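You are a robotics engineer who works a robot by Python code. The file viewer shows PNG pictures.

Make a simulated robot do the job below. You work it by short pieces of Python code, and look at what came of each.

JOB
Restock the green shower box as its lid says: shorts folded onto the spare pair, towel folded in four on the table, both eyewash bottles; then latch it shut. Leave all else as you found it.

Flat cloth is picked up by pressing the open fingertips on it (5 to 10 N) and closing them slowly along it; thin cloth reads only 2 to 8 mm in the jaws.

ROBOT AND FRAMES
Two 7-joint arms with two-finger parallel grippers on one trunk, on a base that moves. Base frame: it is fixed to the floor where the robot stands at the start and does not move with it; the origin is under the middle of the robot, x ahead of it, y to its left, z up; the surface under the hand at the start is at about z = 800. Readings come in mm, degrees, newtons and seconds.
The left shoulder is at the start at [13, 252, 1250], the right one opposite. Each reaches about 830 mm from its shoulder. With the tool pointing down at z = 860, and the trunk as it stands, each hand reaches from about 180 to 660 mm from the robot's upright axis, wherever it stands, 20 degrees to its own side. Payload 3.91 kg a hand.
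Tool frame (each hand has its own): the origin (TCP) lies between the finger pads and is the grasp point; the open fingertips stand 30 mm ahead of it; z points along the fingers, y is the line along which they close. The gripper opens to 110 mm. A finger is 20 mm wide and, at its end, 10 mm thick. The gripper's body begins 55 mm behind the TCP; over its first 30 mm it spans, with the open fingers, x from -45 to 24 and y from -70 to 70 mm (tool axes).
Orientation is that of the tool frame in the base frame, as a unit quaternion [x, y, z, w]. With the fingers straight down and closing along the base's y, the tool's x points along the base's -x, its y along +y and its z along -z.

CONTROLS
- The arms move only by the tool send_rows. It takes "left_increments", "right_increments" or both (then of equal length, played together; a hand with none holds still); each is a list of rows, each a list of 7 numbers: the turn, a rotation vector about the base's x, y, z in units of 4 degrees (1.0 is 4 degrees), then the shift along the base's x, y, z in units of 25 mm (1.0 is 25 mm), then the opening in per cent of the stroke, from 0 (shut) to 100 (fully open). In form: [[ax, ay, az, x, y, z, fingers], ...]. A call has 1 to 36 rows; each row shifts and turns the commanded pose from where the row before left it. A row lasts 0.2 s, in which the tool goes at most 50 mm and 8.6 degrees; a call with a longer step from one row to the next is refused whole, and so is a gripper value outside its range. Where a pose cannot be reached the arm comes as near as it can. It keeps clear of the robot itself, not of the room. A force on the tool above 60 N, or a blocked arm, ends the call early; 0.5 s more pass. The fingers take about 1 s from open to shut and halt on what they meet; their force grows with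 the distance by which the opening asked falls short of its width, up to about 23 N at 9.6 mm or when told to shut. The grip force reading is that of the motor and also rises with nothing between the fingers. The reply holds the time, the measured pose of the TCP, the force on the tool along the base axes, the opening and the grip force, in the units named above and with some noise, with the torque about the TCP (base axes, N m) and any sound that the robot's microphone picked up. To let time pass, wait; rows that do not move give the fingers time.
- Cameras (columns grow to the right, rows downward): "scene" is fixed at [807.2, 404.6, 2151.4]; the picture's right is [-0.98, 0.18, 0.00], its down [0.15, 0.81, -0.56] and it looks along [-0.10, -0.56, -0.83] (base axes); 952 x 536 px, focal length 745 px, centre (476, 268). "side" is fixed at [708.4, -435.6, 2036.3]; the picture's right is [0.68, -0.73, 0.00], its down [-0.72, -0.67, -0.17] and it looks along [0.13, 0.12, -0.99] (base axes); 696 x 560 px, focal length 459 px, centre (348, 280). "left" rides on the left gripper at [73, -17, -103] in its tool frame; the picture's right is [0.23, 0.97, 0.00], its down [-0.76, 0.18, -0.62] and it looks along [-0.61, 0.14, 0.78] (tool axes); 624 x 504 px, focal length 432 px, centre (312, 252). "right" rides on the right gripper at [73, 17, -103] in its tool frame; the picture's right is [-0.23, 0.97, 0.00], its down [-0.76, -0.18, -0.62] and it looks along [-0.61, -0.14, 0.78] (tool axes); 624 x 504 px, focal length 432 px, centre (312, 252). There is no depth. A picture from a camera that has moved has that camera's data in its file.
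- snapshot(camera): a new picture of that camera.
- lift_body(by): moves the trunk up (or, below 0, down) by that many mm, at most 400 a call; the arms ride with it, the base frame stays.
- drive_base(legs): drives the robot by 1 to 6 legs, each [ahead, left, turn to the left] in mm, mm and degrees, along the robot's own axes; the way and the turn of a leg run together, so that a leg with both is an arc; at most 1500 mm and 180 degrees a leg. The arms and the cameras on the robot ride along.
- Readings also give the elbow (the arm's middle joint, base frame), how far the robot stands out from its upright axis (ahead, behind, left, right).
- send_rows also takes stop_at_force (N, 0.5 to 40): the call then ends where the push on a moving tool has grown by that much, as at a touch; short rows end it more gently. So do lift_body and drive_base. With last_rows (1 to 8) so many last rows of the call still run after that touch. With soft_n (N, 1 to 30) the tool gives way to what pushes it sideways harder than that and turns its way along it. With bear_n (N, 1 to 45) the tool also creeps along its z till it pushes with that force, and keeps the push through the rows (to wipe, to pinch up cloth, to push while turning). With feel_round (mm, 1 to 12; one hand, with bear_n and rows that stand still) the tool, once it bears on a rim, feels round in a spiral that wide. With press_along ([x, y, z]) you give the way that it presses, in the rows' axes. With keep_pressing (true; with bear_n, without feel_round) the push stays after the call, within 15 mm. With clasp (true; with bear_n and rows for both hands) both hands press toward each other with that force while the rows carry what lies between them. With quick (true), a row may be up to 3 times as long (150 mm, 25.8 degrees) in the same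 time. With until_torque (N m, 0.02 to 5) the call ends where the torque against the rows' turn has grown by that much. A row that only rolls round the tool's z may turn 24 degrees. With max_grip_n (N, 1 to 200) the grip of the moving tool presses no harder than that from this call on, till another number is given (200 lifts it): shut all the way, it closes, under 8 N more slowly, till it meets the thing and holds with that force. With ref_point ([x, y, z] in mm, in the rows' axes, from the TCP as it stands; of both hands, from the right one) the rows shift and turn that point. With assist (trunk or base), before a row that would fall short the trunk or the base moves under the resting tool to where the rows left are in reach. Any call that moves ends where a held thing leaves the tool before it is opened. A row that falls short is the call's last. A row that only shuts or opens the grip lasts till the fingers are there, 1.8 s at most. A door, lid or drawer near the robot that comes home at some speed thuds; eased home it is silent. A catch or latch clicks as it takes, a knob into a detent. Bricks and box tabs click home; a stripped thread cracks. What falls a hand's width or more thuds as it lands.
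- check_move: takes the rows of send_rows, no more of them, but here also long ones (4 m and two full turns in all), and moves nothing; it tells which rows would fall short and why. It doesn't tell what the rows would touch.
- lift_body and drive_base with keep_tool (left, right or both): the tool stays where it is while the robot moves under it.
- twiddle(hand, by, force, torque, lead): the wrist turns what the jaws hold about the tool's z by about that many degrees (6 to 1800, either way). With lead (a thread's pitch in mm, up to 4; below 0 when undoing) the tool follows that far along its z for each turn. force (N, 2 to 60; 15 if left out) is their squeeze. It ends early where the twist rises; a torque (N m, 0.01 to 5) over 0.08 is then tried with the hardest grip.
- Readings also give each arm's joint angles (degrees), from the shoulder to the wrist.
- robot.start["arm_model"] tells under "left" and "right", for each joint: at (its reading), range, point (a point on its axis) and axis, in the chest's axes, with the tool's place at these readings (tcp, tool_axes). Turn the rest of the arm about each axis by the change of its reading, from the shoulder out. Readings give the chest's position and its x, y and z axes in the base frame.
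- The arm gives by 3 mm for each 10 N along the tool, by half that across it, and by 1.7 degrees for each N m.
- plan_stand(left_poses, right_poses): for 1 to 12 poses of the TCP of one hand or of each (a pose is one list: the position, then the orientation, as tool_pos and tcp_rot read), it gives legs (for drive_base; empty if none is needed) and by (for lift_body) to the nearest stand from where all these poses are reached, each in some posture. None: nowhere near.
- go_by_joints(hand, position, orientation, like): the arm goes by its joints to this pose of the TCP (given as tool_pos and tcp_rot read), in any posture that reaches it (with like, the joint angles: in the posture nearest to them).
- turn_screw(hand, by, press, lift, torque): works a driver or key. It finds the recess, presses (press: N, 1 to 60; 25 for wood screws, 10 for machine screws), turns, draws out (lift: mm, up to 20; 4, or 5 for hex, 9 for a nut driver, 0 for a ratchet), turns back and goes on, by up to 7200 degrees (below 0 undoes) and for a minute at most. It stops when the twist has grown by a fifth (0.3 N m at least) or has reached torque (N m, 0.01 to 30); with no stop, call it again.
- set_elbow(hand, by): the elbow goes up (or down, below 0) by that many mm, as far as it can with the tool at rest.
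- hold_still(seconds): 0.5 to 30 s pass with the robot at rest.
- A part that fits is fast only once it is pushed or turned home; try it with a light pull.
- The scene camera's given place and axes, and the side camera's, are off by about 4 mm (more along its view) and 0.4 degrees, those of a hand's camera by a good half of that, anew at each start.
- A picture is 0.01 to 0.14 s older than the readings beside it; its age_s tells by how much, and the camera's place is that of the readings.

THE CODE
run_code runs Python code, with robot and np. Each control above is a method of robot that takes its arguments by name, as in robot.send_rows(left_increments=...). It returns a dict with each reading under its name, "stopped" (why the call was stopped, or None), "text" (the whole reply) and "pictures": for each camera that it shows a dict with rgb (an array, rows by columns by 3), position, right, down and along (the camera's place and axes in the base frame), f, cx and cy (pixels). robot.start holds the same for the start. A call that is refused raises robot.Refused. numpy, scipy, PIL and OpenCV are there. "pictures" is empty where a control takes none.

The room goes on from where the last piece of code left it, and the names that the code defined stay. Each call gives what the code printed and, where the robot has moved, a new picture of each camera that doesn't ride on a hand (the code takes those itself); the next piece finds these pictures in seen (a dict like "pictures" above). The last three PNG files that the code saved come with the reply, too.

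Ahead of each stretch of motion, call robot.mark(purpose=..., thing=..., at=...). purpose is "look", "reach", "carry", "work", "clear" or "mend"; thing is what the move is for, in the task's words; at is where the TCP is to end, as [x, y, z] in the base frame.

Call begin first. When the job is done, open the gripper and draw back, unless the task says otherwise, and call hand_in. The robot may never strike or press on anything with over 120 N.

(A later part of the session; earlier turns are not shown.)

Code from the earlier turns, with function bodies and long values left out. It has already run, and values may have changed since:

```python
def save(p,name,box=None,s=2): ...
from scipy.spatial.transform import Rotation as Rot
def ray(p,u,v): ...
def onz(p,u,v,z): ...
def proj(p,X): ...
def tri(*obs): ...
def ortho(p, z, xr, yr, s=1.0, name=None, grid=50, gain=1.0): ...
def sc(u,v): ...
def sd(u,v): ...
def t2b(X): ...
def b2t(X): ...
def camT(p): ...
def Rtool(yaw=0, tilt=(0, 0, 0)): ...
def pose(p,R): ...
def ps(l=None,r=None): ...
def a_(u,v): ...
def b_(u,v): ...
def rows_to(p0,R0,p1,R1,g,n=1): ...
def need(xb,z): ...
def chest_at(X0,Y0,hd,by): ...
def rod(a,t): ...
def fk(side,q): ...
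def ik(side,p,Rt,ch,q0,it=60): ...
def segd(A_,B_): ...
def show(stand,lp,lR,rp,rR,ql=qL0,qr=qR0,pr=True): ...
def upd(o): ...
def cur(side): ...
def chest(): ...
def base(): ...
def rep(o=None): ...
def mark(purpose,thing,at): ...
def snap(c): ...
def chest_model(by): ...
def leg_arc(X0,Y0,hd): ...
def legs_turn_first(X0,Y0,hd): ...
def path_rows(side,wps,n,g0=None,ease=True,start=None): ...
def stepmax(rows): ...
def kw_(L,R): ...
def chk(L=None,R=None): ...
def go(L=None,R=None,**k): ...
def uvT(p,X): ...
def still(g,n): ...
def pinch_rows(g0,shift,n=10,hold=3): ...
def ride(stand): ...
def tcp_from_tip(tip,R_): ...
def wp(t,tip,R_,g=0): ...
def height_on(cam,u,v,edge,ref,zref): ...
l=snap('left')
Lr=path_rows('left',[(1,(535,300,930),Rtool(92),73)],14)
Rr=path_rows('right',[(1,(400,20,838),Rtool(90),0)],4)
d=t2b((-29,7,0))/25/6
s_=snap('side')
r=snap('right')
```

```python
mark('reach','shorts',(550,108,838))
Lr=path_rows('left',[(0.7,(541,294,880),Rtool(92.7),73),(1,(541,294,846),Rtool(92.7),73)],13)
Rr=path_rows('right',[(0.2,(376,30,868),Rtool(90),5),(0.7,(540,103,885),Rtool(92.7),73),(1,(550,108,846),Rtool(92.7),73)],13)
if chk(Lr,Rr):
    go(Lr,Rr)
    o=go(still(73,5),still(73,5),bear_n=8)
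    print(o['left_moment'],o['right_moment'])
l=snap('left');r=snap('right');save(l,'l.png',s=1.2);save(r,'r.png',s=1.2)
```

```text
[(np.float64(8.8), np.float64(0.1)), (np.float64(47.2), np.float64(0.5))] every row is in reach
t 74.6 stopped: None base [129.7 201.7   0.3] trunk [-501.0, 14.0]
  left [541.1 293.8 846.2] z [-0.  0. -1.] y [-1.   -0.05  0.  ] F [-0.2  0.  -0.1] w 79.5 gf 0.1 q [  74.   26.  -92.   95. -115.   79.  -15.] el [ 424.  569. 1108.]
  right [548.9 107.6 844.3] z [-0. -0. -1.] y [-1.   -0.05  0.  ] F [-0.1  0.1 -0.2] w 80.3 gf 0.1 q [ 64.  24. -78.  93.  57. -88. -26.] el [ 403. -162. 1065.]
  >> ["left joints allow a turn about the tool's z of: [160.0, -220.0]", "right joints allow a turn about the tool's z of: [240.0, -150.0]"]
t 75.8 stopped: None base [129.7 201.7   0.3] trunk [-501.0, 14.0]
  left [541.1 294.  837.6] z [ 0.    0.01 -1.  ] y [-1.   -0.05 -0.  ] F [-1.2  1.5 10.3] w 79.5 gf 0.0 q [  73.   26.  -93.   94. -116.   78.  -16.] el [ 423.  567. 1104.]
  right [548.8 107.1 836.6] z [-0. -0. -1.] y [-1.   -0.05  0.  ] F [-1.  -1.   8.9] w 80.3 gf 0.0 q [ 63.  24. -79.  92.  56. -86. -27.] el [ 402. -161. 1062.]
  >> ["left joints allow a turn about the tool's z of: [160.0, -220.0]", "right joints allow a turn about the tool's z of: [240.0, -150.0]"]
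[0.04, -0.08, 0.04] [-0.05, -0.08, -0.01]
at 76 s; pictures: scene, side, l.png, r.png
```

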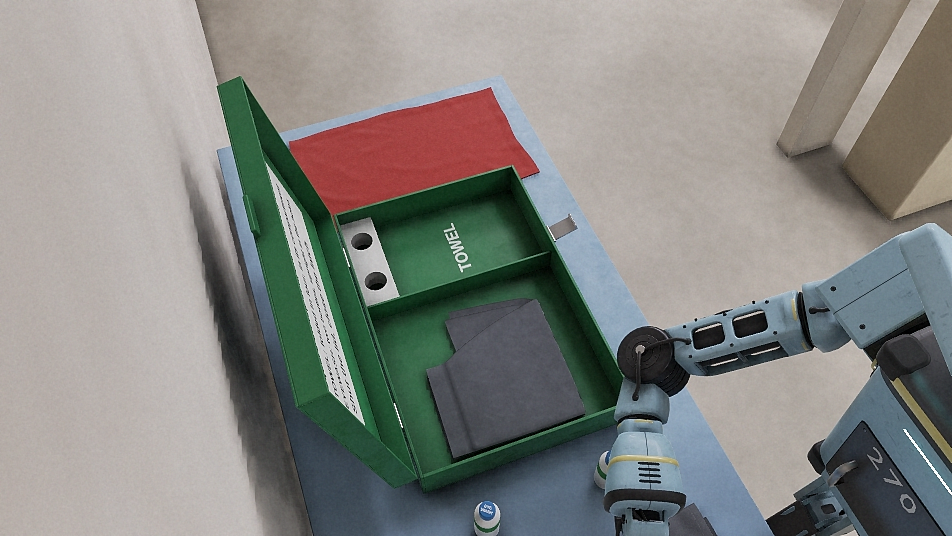

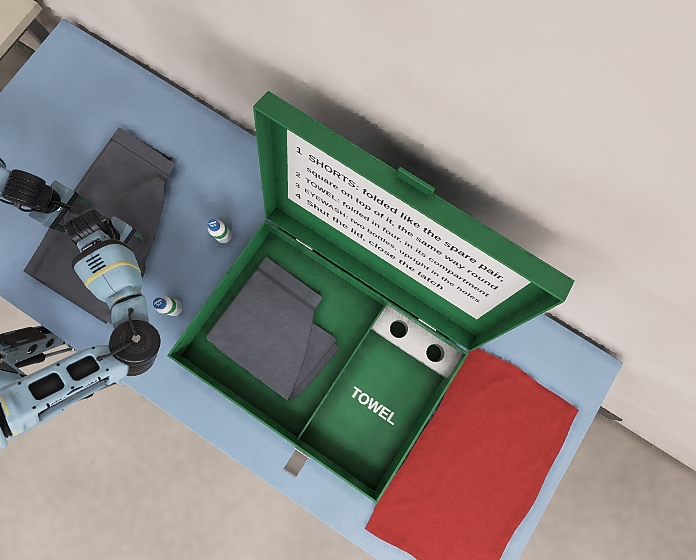

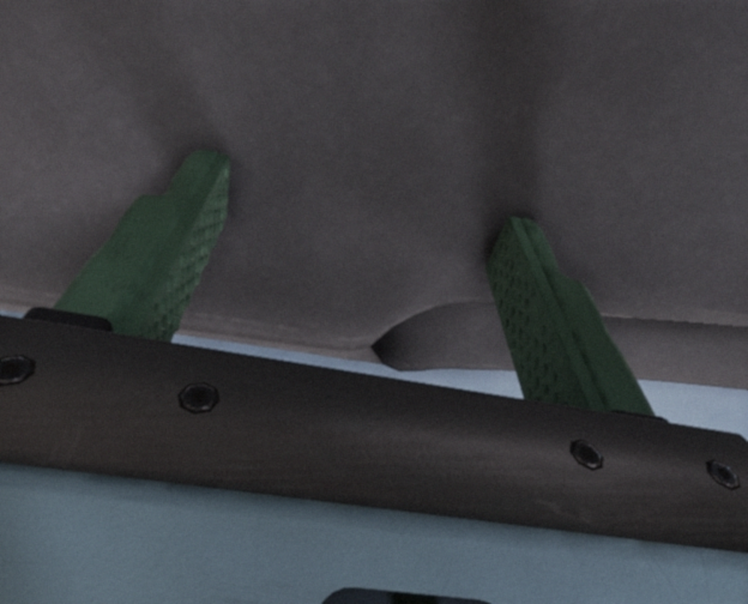

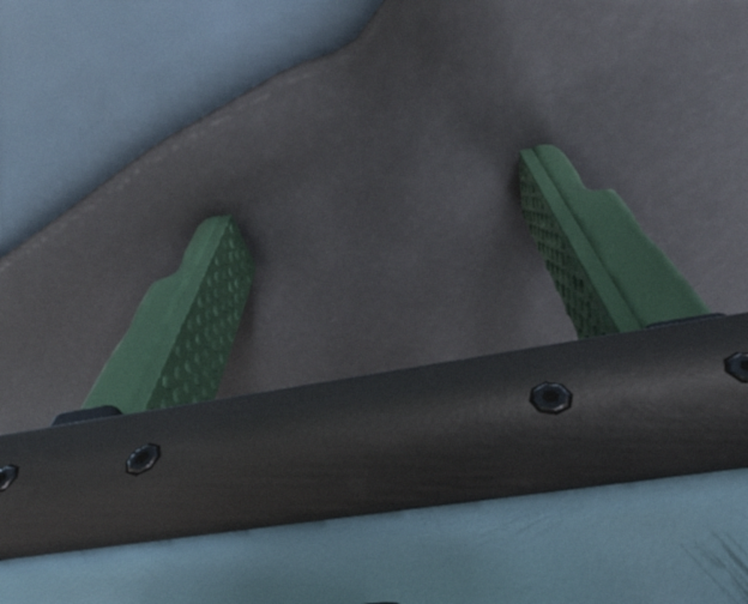

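```python
def close_rows(g0,shift=(0,0,0),n=10,hold=4,gl=16):
    d=t2b(shift)/25/n
    return [[0,0,0,float(d[0]),float(d[1]),0,float(g0+(gl-g0)*(i+1)/n)] for i in range(n)]+still(0,hold)
mark('work','shorts',(550,108,838))
o=go(close_rows(73),close_rows(73),bear_n=8)
l=snap('left');r=snap('right');s_=snap('side');save(l,'l.png',s=1.2);save(r,'r.png',s=1.2)
ortho(s_,810,(300,860),(-30,420),1.8,'o1.png',50,1.4)
```

```text
t 81.0 stopped: None base [129.7 201.7   0.3] trunk [-501.0, 14.0]
  left [540.7 293.2 838. ] z [-0.  0. -1.] y [-1.   -0.05  0.  ] F [-1.9 -0.3  8.4] w 12.5 gf 21.1 q [  73.   26.  -92.   94. -116.   78.  -16.] el [ 423.  567. 1103.]
  right [549.8 108.6 838.6] z [ 0.  0. -1.] y [-1.   -0.04 -0.  ] F [-0.1  1.2  8.1] w 10.4 gf 19.4 q [ 64.  24. -78.  92.  56. -87. -27.] el [ 403. -161. 1062.]
  >> ["left joints allow a turn about the tool's z of: [160.0, -220.0]", "right joints allow a turn about the tool's z of: [240.0, -150.0]"]
at 81 s; pictures: scene, side, l.png, r.png, o1.png
```

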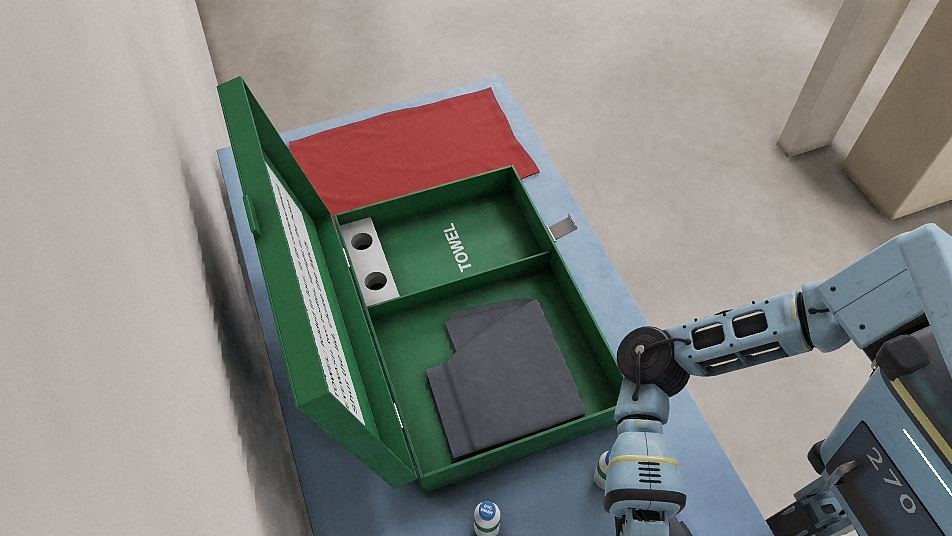

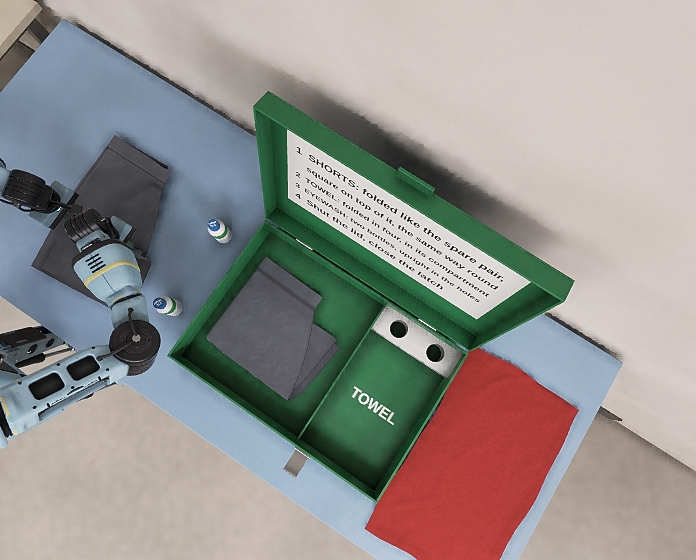

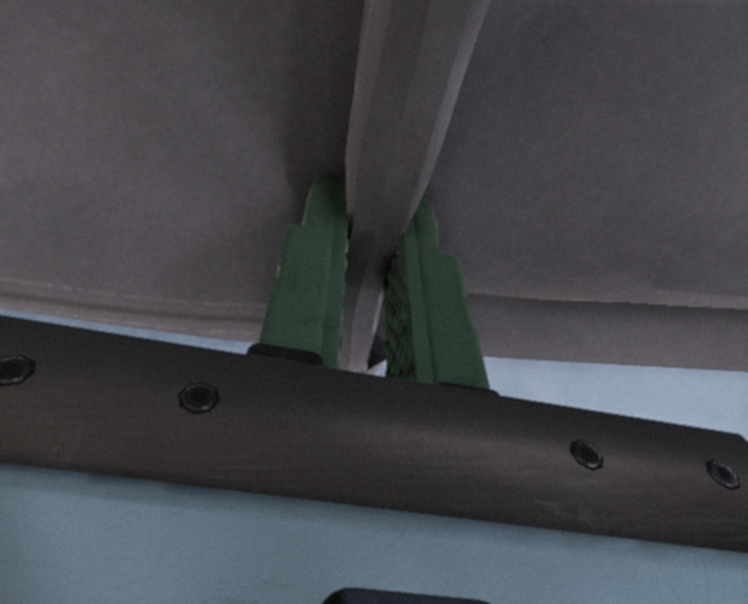

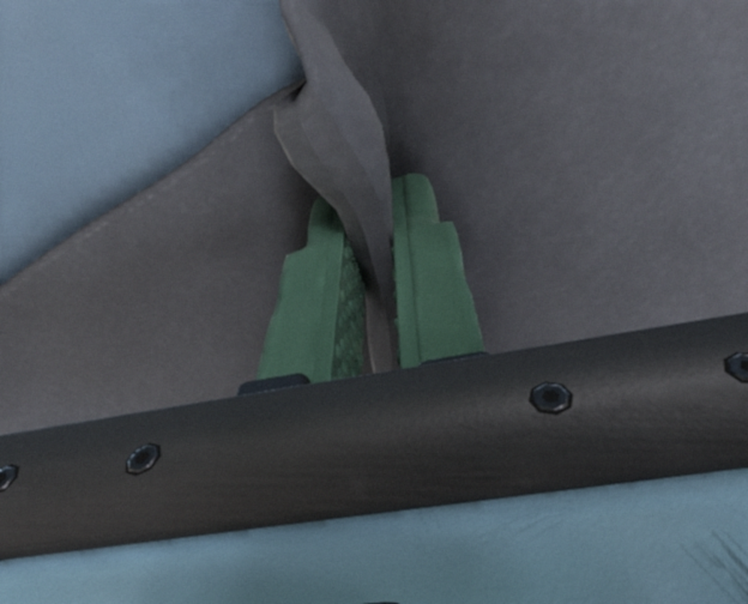

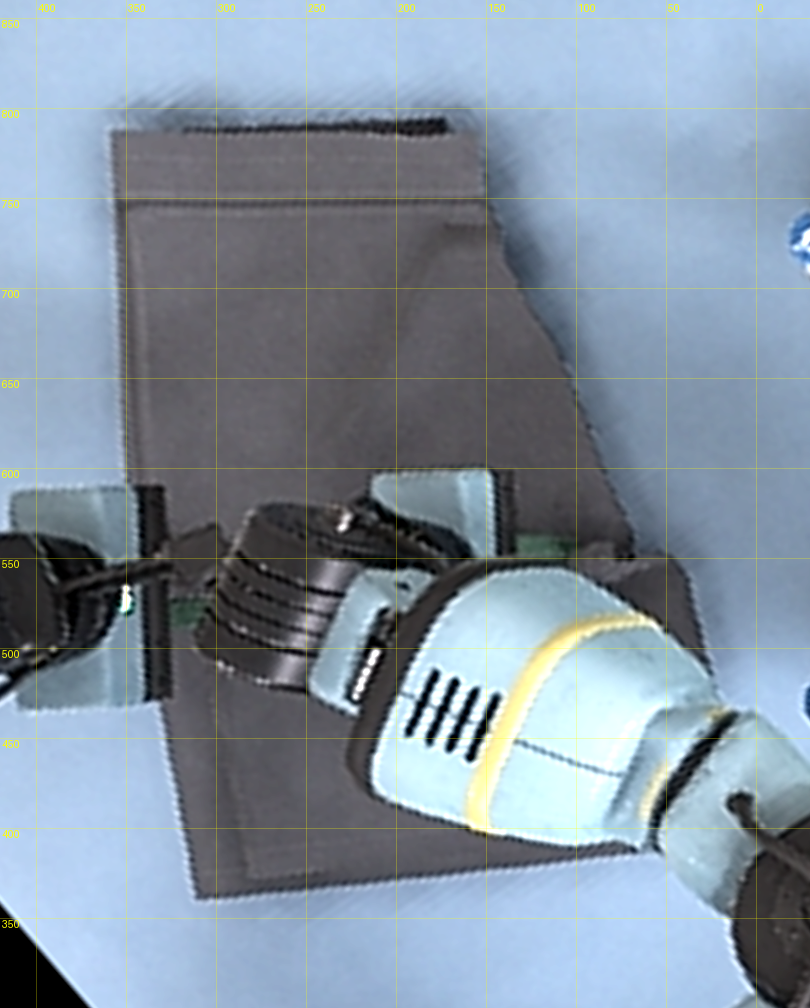

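```python
mark('carry','shorts',(480,-445,860))
def pair(mid,ang,sep,tilt=0,yaw0=90):
    a=np.radians(ang);v=np.array([-np.sin(a),np.cos(a),0])*sep/2
    R_=Rot.from_euler('z',ang,degrees=True)*Rtool(yaw0,(0,tilt,0))
    return (np.array(mid,float)+v,R_),(np.array(mid,float)-v,R_)
def pair_rows(wps,n,g=0,yaw0=90,ease=True):
    L=[];R=[]
    for t,mid,ang,sep,tilt in wps:
        a,b=pair(mid,ang,sep,tilt,yaw0);L.append(wp(t,a[0],a[1],g));R.append(wp(t,b[0],b[1],g))
    return path_rows('left',L,n,ease=ease),path_rows('right',R,n,ease=ease)
for tl in (0,-10,-20):
    Lr,Rr=pair_rows([(0.3,(546,201,905),2.7,186,0),(0.7,(555,201,1070),2,187,tl/2),(1,(600,201,1165),0,187,tl)],20)
    if chk(Lr,Rr): print(tl);break
go(Lr,Rr)
l=snap('left');r=snap('right');s_=snap('side');save(l,'l.png',s=1.2);save(r,'r.png',s=1.2);save(s_,'a.png',(0,60,240,340),4)
```

```text
[(np.float64(27.3), np.float64(0.4)), (np.float64(27.3), np.float64(0.4))] every row is in reach
0
t 85.5 stopped: None base [129.7 201.7   0.3] trunk [-501.0, 14.0]
  left [ 601.1  294.8 1191.3] z [ 0. -0. -1.] y [-1. -0.  0.] F [-0.2 -2.2 -1.4] w 10.4 gf 21.8 q [113.  24. -84.  89. -79. 101. -24.] el [ 455.  559. 1316.]
  right [ 599.4  106.3 1190.7] z [-0.01 -0.   -1.  ] y [-1.   -0.    0.01] F [-0.   2.3 -1.4] w 9.6 gf 17.2 q [ 113.   23.  -84.   89.  101. -102.  -23.] el [ 457. -158. 1316.]
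  >> ["left joints allow a turn about the tool's z of: [150.0, -200.0]", "right joints allow a turn about the tool's z of: [200.0, -150.0]"]
at 86 s; pictures: scene, side, l.png, r.png, a.png
```

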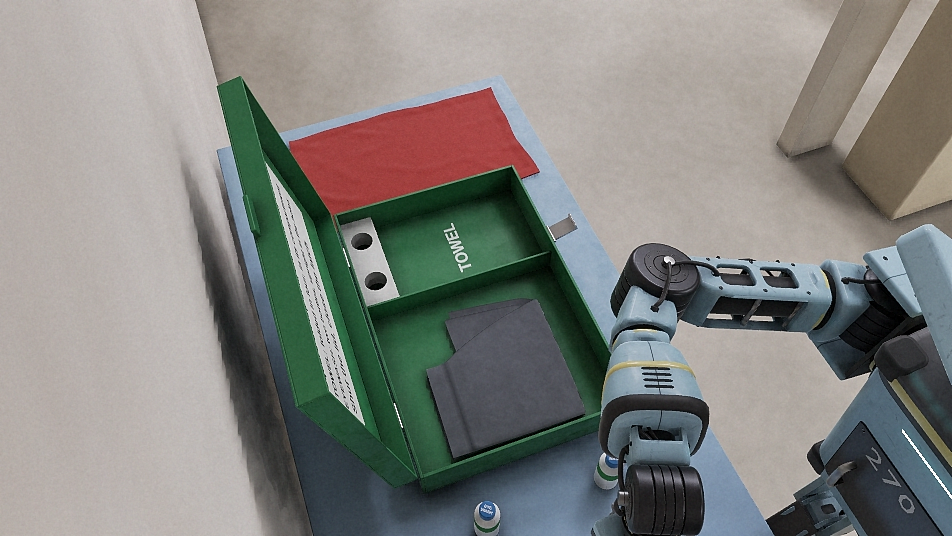

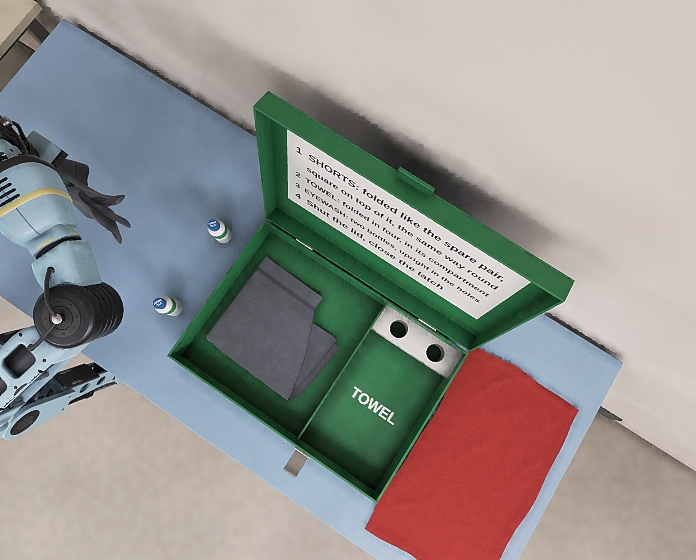

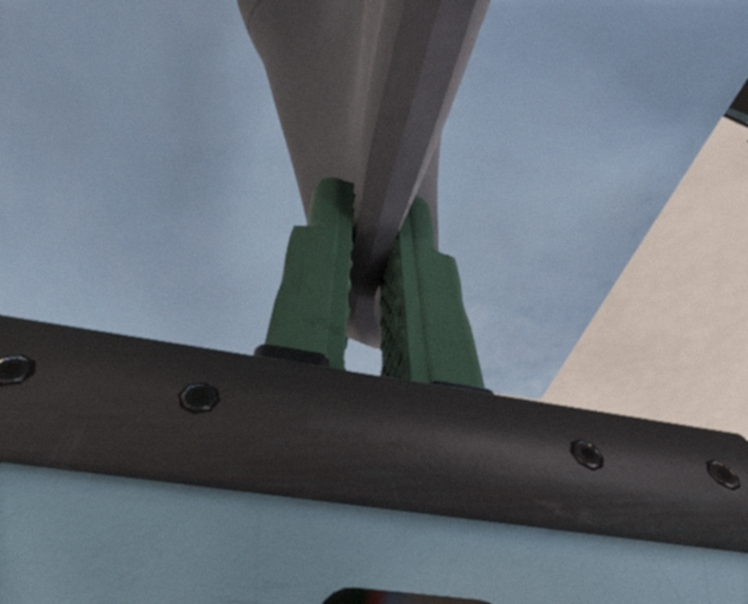

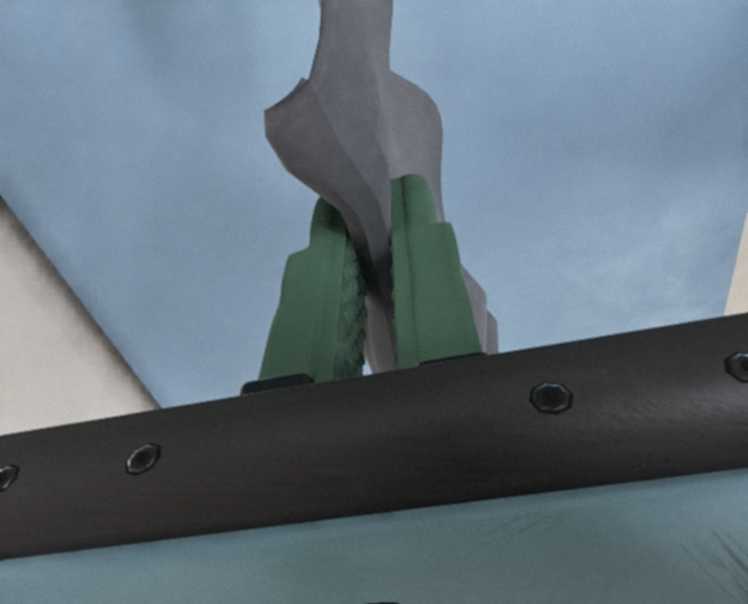

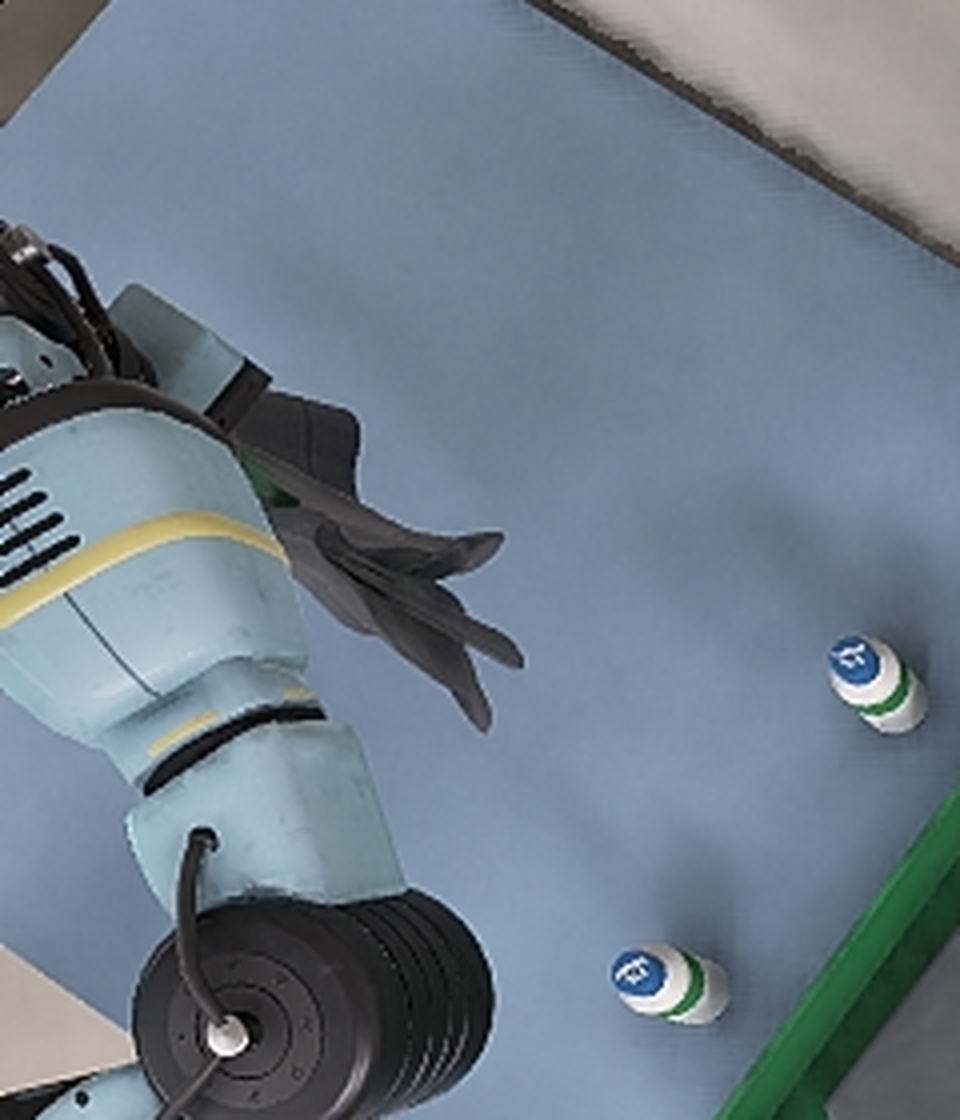

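```python
rep(robot.drive_base(legs=[leg_arc(132,-338,-1.5)]))
s_=snap('side');c_=snap('scene');save(s_,'a.png',(150,180,400,450),4);save(c_,'b.png',(380,230,700,536),3.2)
```

```text
t 94.2 stopped: None base [ 129.6 -344.8   -1.6] trunk [-500.0, 14.0]
  left [ 603.8 -263.  1191.1] z [ 0. -0. -1.] y [-1.    0.03  0.  ] F [-0.3 -2.1 -1.1] w 10.4 gf 21.5 q [112.  24. -84.  89. -79. 101. -23.] el [ 466.    5. 1316.]
  right [ 597.2 -451.3 1190.5] z [-0.01 -0.   -1.  ] y [-1.    0.03  0.01] F [-0.   2.1 -1.4] w 9.6 gf 18.0 q [ 112.   23.  -84.   89.  101. -102.  -23.] el [ 446. -711. 1316.]
at 94 s; pictures: scene, side, a.png, b.png
```

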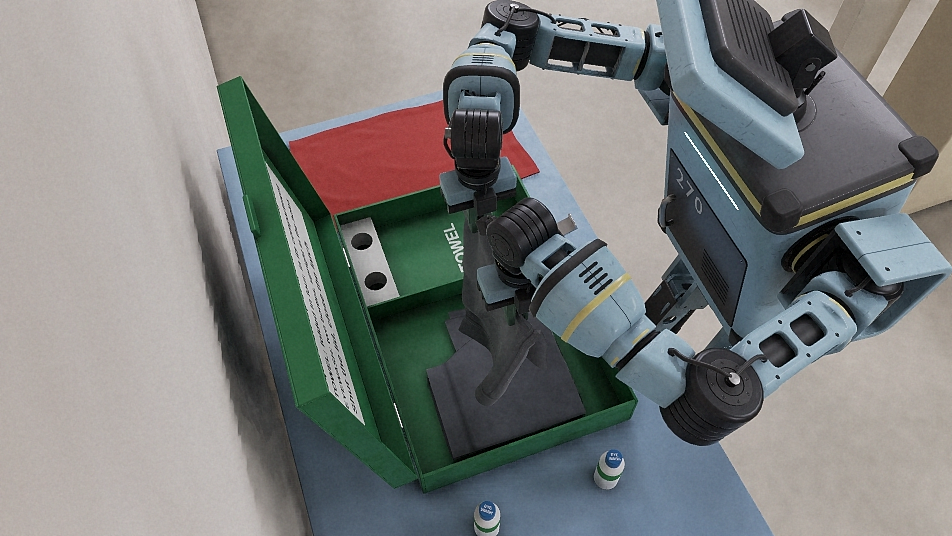

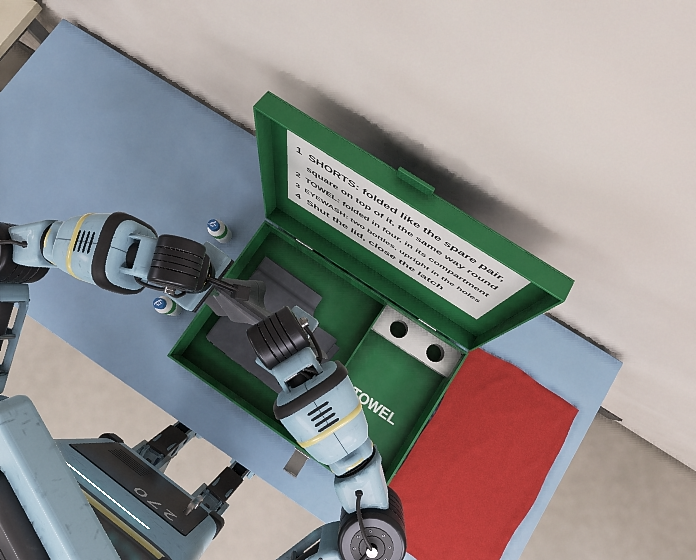

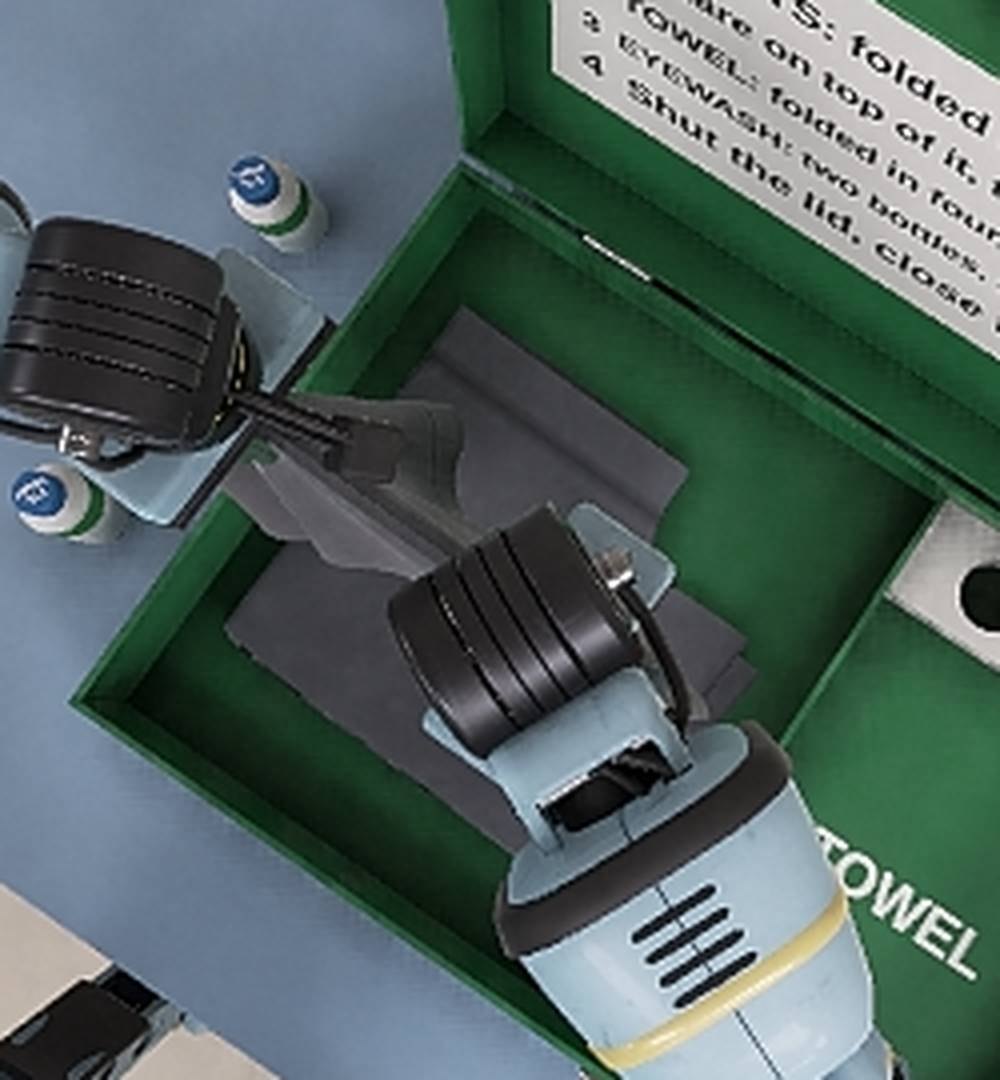

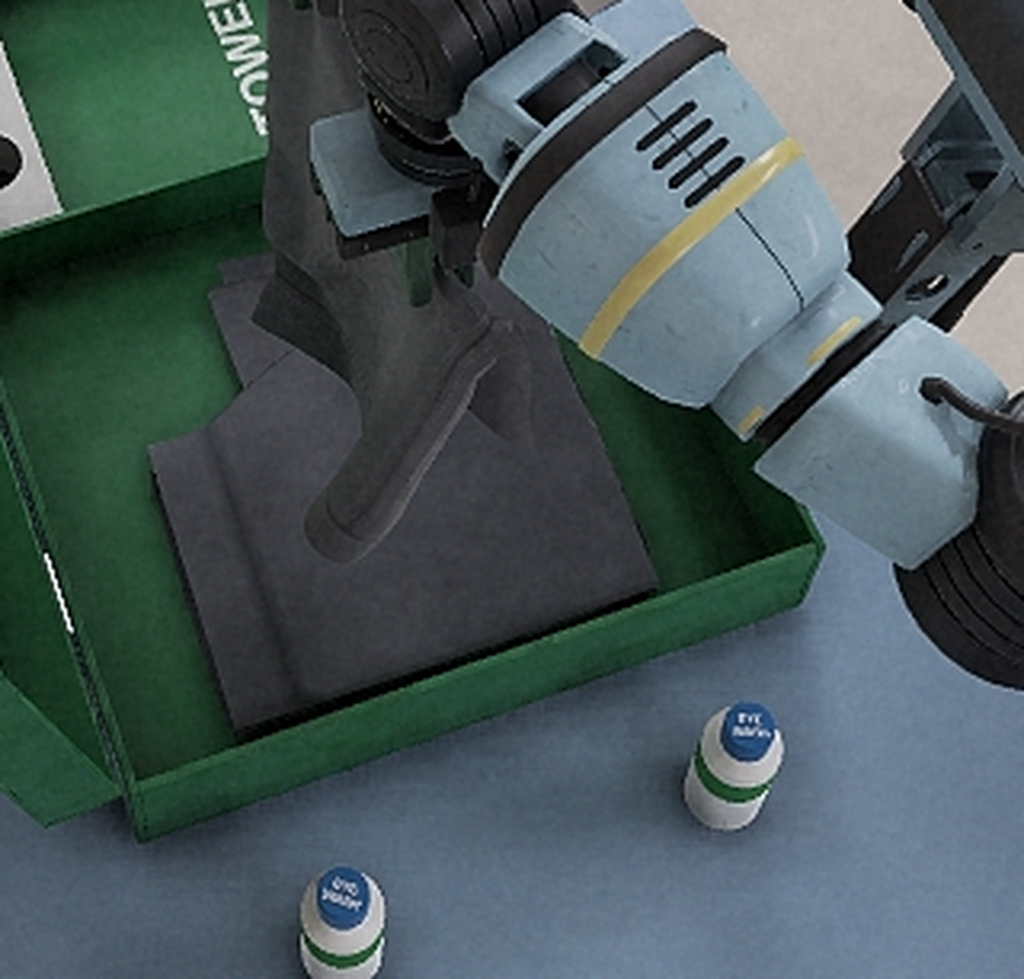

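```python
Lr,Rr=pair_rows([(0.45,(715,-360,1135),-2,187,-4),(0.75,(738,-361,1098),-2,187,-5),(1,(722,-360,1062),-2,187,-5)],12)
if chk(Lr,Rr): go(Lr,Rr)
s_=snap('side');c_=snap('scene');save(s_,'a.png',(150,180,400,450),4);save(c_,'b.png',(340,200,660,506),3.2)
```

```text
[(np.float64(24.4), np.float64(0.9)), (np.float64(24.4), np.float64(1.0))] every row is in reach
t 98.7 stopped: None base [ 129.6 -344.6   -1.6] trunk [-500.0, 14.0]
  left [ 722.3 -266.  1092.2] z [ 0.08 -0.01 -1.  ] y [-1.    0.03 -0.08] F [-0.3 -0.7 -1. ] w 10.4 gf 21.2 q [104.  14. -89.  62. -92.  89. -42.] el [ 484.  -50. 1266.]
  right [ 715.3 -453.1 1092.2] z [ 0.09 -0.   -1.  ] y [-1.    0.03 -0.09] F [-0.2  1.  -1.3] w 9.6 gf 18.0 q [103.  14. -88.  62.  88. -90. -41.] el [ 467. -657. 1264.]
  >> ["left joints allow a turn about the tool's z of: [130.0, -210.0]", "right joints allow a turn about the tool's z of: [210.0, -130.0]"]
at 99 s; pictures: scene, side, a.png, b.png
```

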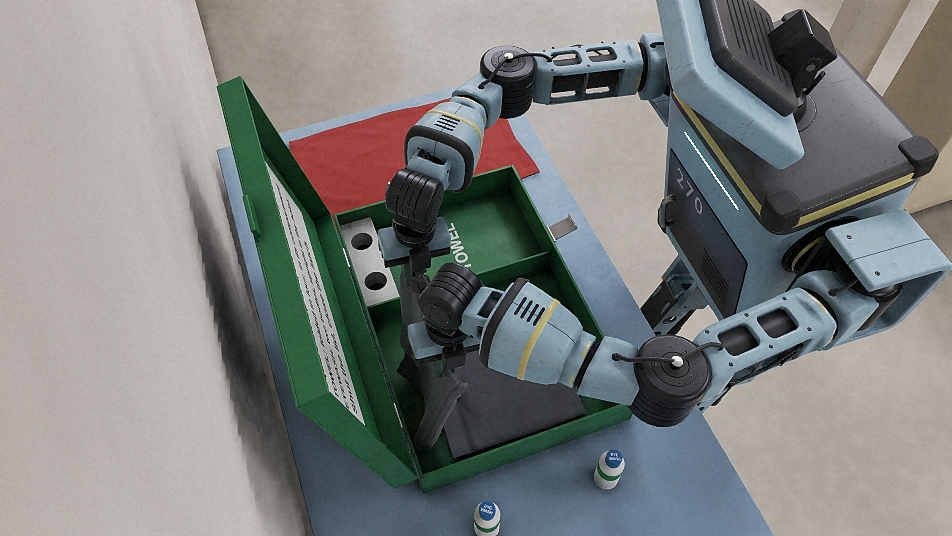

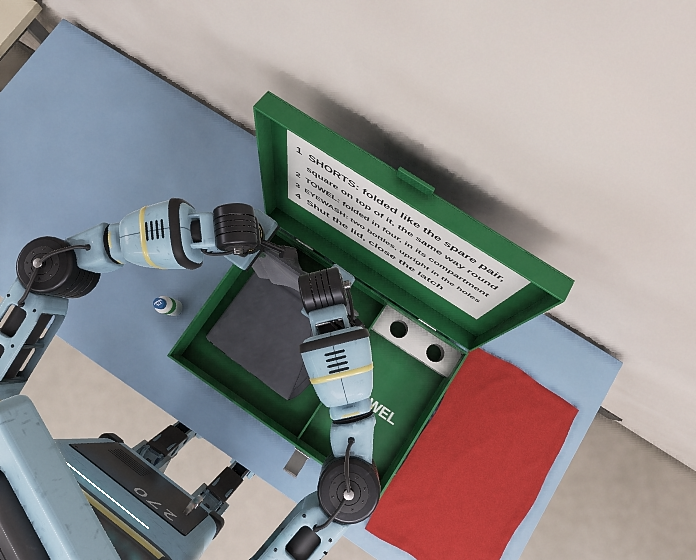

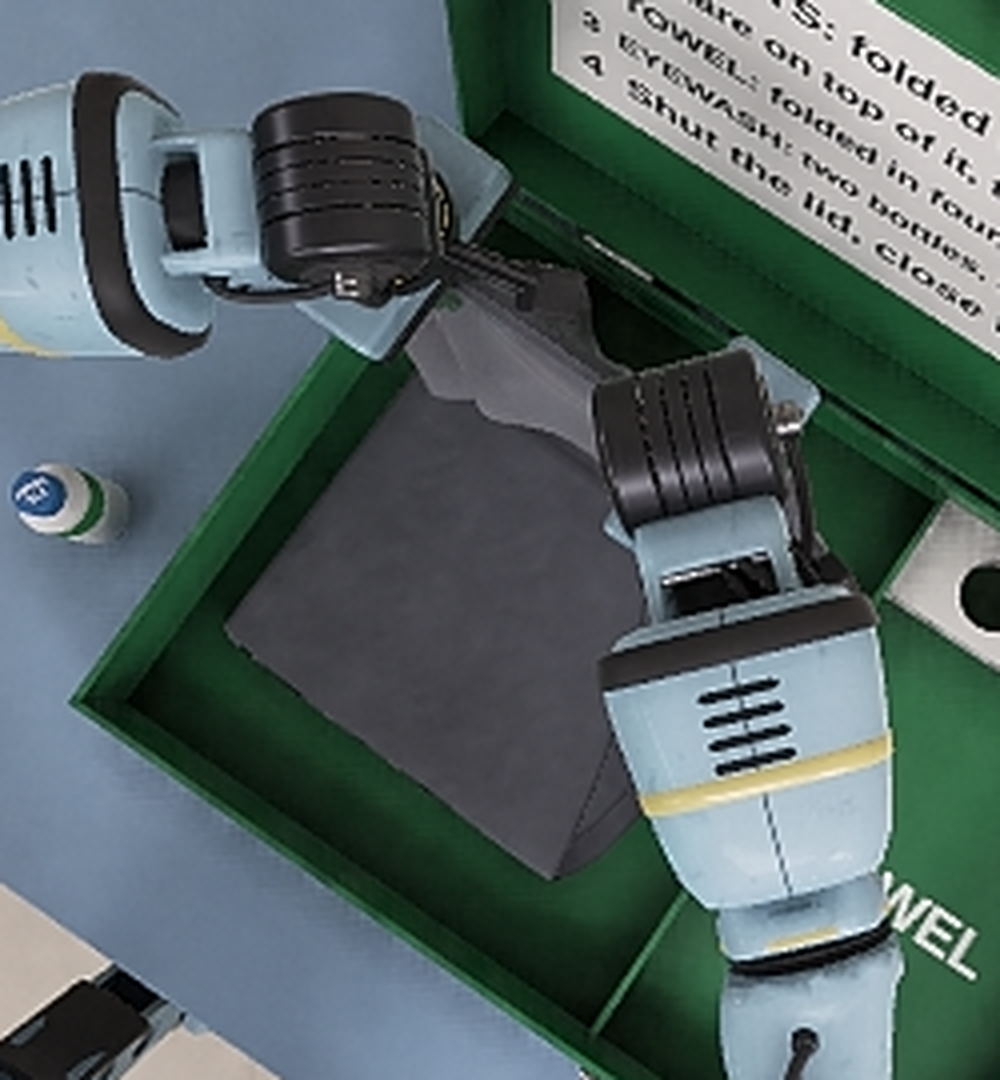

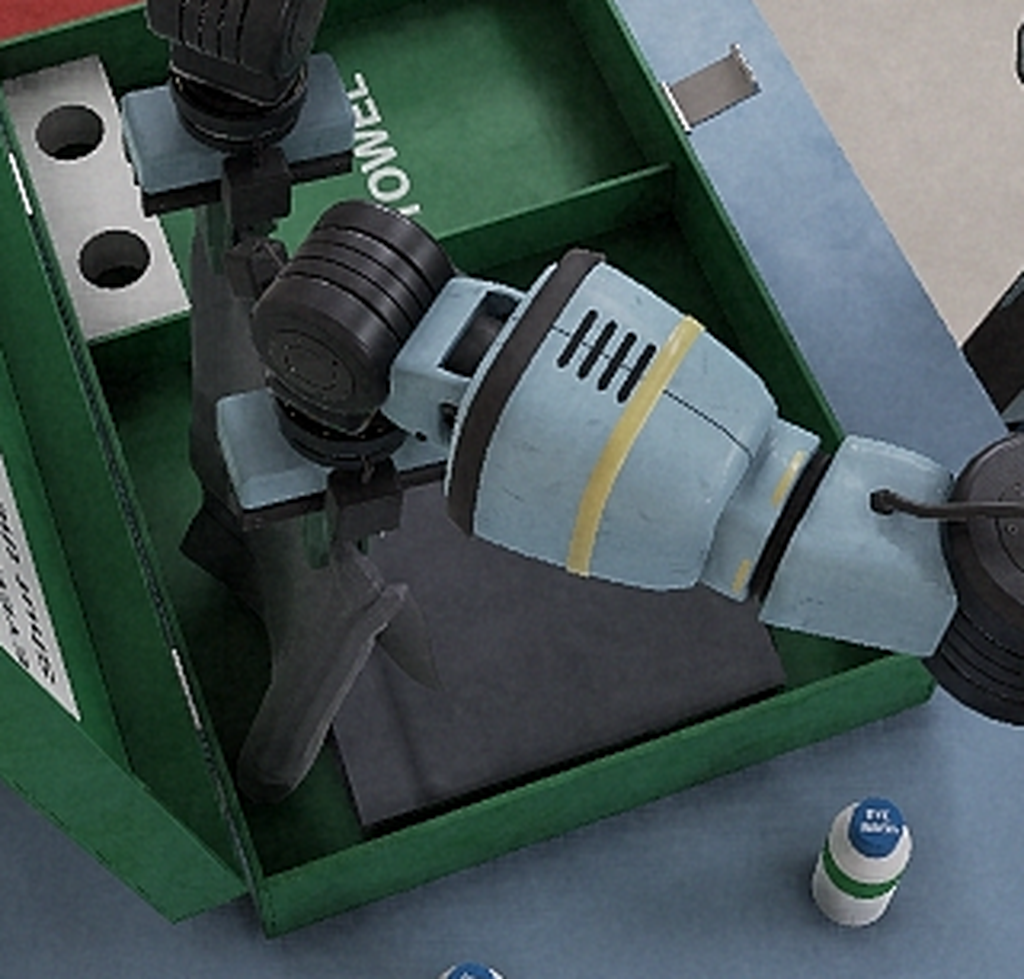

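```python
Lr,Rr=pair_rows([(0.2,(672,-354,1036),-2,187,-7),(0.5,(592,-350,966),-2,187,-10),(0.8,(522,-347,888),-2,187,-12),(1,(492,-346,845),-2,187,-12)],18)
if chk(Lr,Rr): go(Lr,Rr)
s_=snap('side');c_=snap('scene');ortho(s_,825,(370,830),(-600,-150),2,'a.png',50,1.5);ortho(c_,825,(370,830),(-600,-150),2,'b.png',50,1.5)
```

```text
[(np.float64(25.7), np.float64(0.7)), (np.float64(25.7), np.float64(0.7))] every row is in reach
t 104.9 stopped: None base [ 129.6 -344.6   -1.6] trunk [-500.0, 14.0]
  left [ 489.2 -252.9  874.8] z [ 0.21 -0.01 -0.98] y [-0.98  0.03 -0.21] F [ 0.4 -0.4  0.4] w 10.4 gf 21.6 q [  84.   31. -106.  118. -128.   76.    5.] el [ 443.   44. 1150.]
  right [ 482.6 -439.1  875.1] z [ 0.21 -0.01 -0.98] y [-0.98  0.04 -0.21] F [-0.1  0.4  1.7] w 9.9 gf 17.9 q [  84.   27. -107.  116.   53.  -77.    8.] el [ 430. -732. 1150.]
  >> ["left joints allow a turn about the tool's z of: [200.0, -210.0]", "right joints allow a turn about the tool's z of: [230.0, -200.0]"]
at 105 s; pictures: scene, side, a.png, b.png
```

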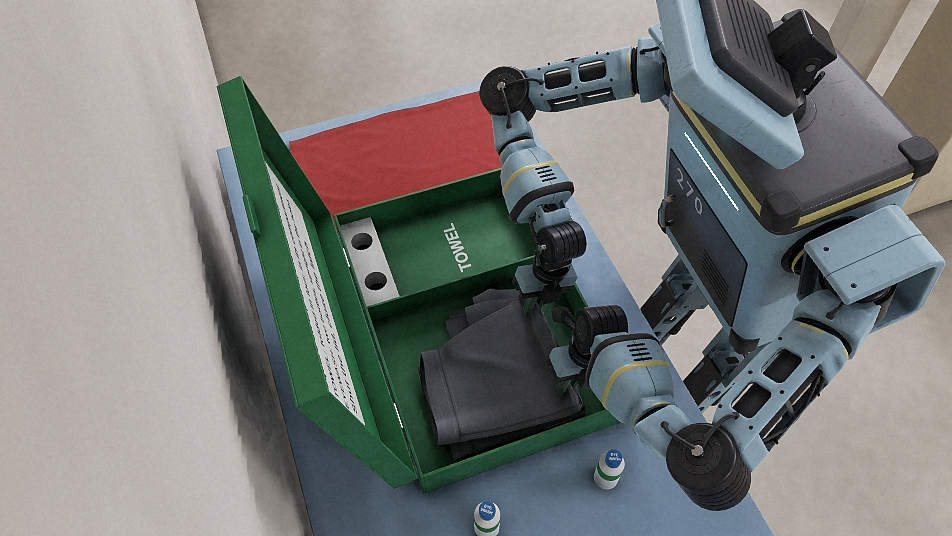

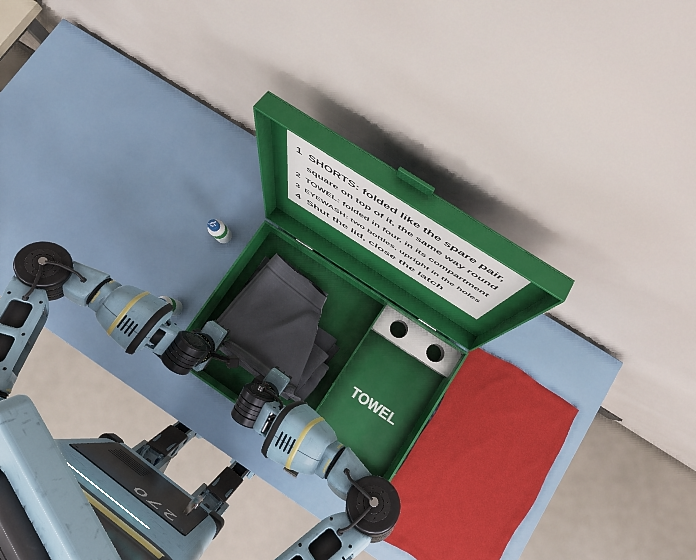

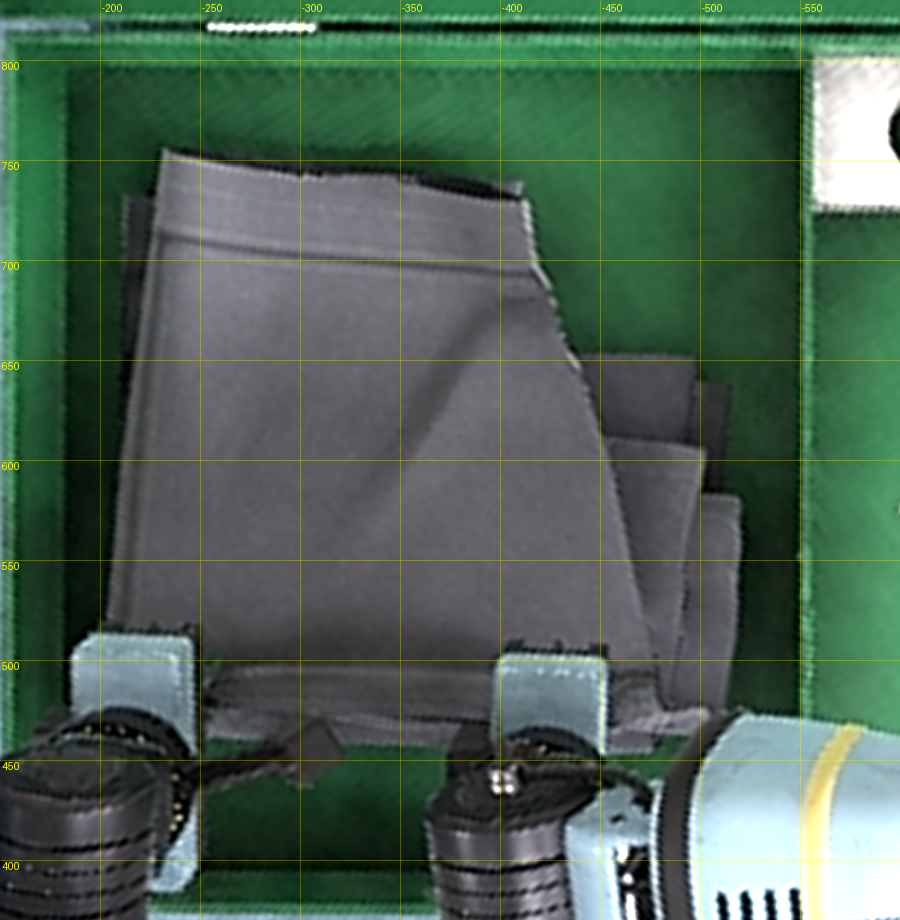

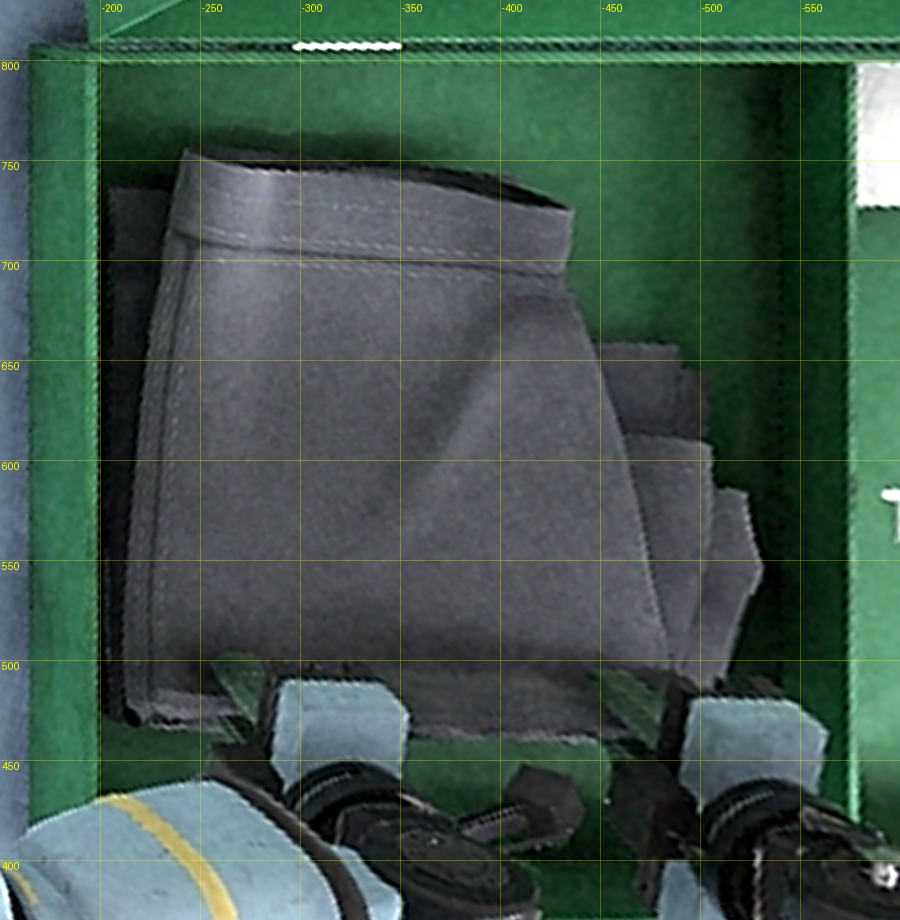

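```python
mark('mend','shorts',(675,-445,1030))
Lr,Rr=pair_rows([(0.3,(535,-346,915),-2,187,-12),(0.65,(615,-348,1000),-2,187,-12),(0.88,(678,-349,1022),-2,187,-12),(1,(684,-349,1005),-2,187,-12)],15)
if chk(Lr,Rr): go(Lr,Rr)
s_=snap('side');c_=snap('scene');save(s_,'a.png',(150,180,400,450),4);save(c_,'b.png',(340,200,660,506),3.2)
r=snap('right');save(r,'r.png',s=1.2)
```

```text
[(np.float64(29.6), np.float64(0.0)), (np.float64(29.6), np.float64(0.1))] every row is in reach
t 108.4 stopped: None base [ 129.6 -344.6   -1.6] trunk [-500.0, 14.0]
  left [ 680.8 -255.  1034. ] z [ 0.21 -0.01 -0.98] y [-0.98  0.04 -0.21] F [-0.5 -0.3 -0.7] w 10.4 gf 21.5 q [ 100.   24.  -93.   85. -102.   81.  -28.] el [ 473.    5. 1239.]
  right [ 674.9 -442.  1034.1] z [ 0.21 -0.   -0.98] y [-0.98  0.03 -0.21] F [-0.4  0.8 -1. ] w 9.6 gf 17.6 q [100.  20. -93.  83.  79. -81. -26.] el [ 459. -694. 1240.]
  >> ["left joints allow a turn about the tool's z of: [140.0, -200.0]", "right joints allow a turn about the tool's z of: [200.0, -140.0]"]
at 109 s; pictures: scene, side, a.png, b.png, r.png
```

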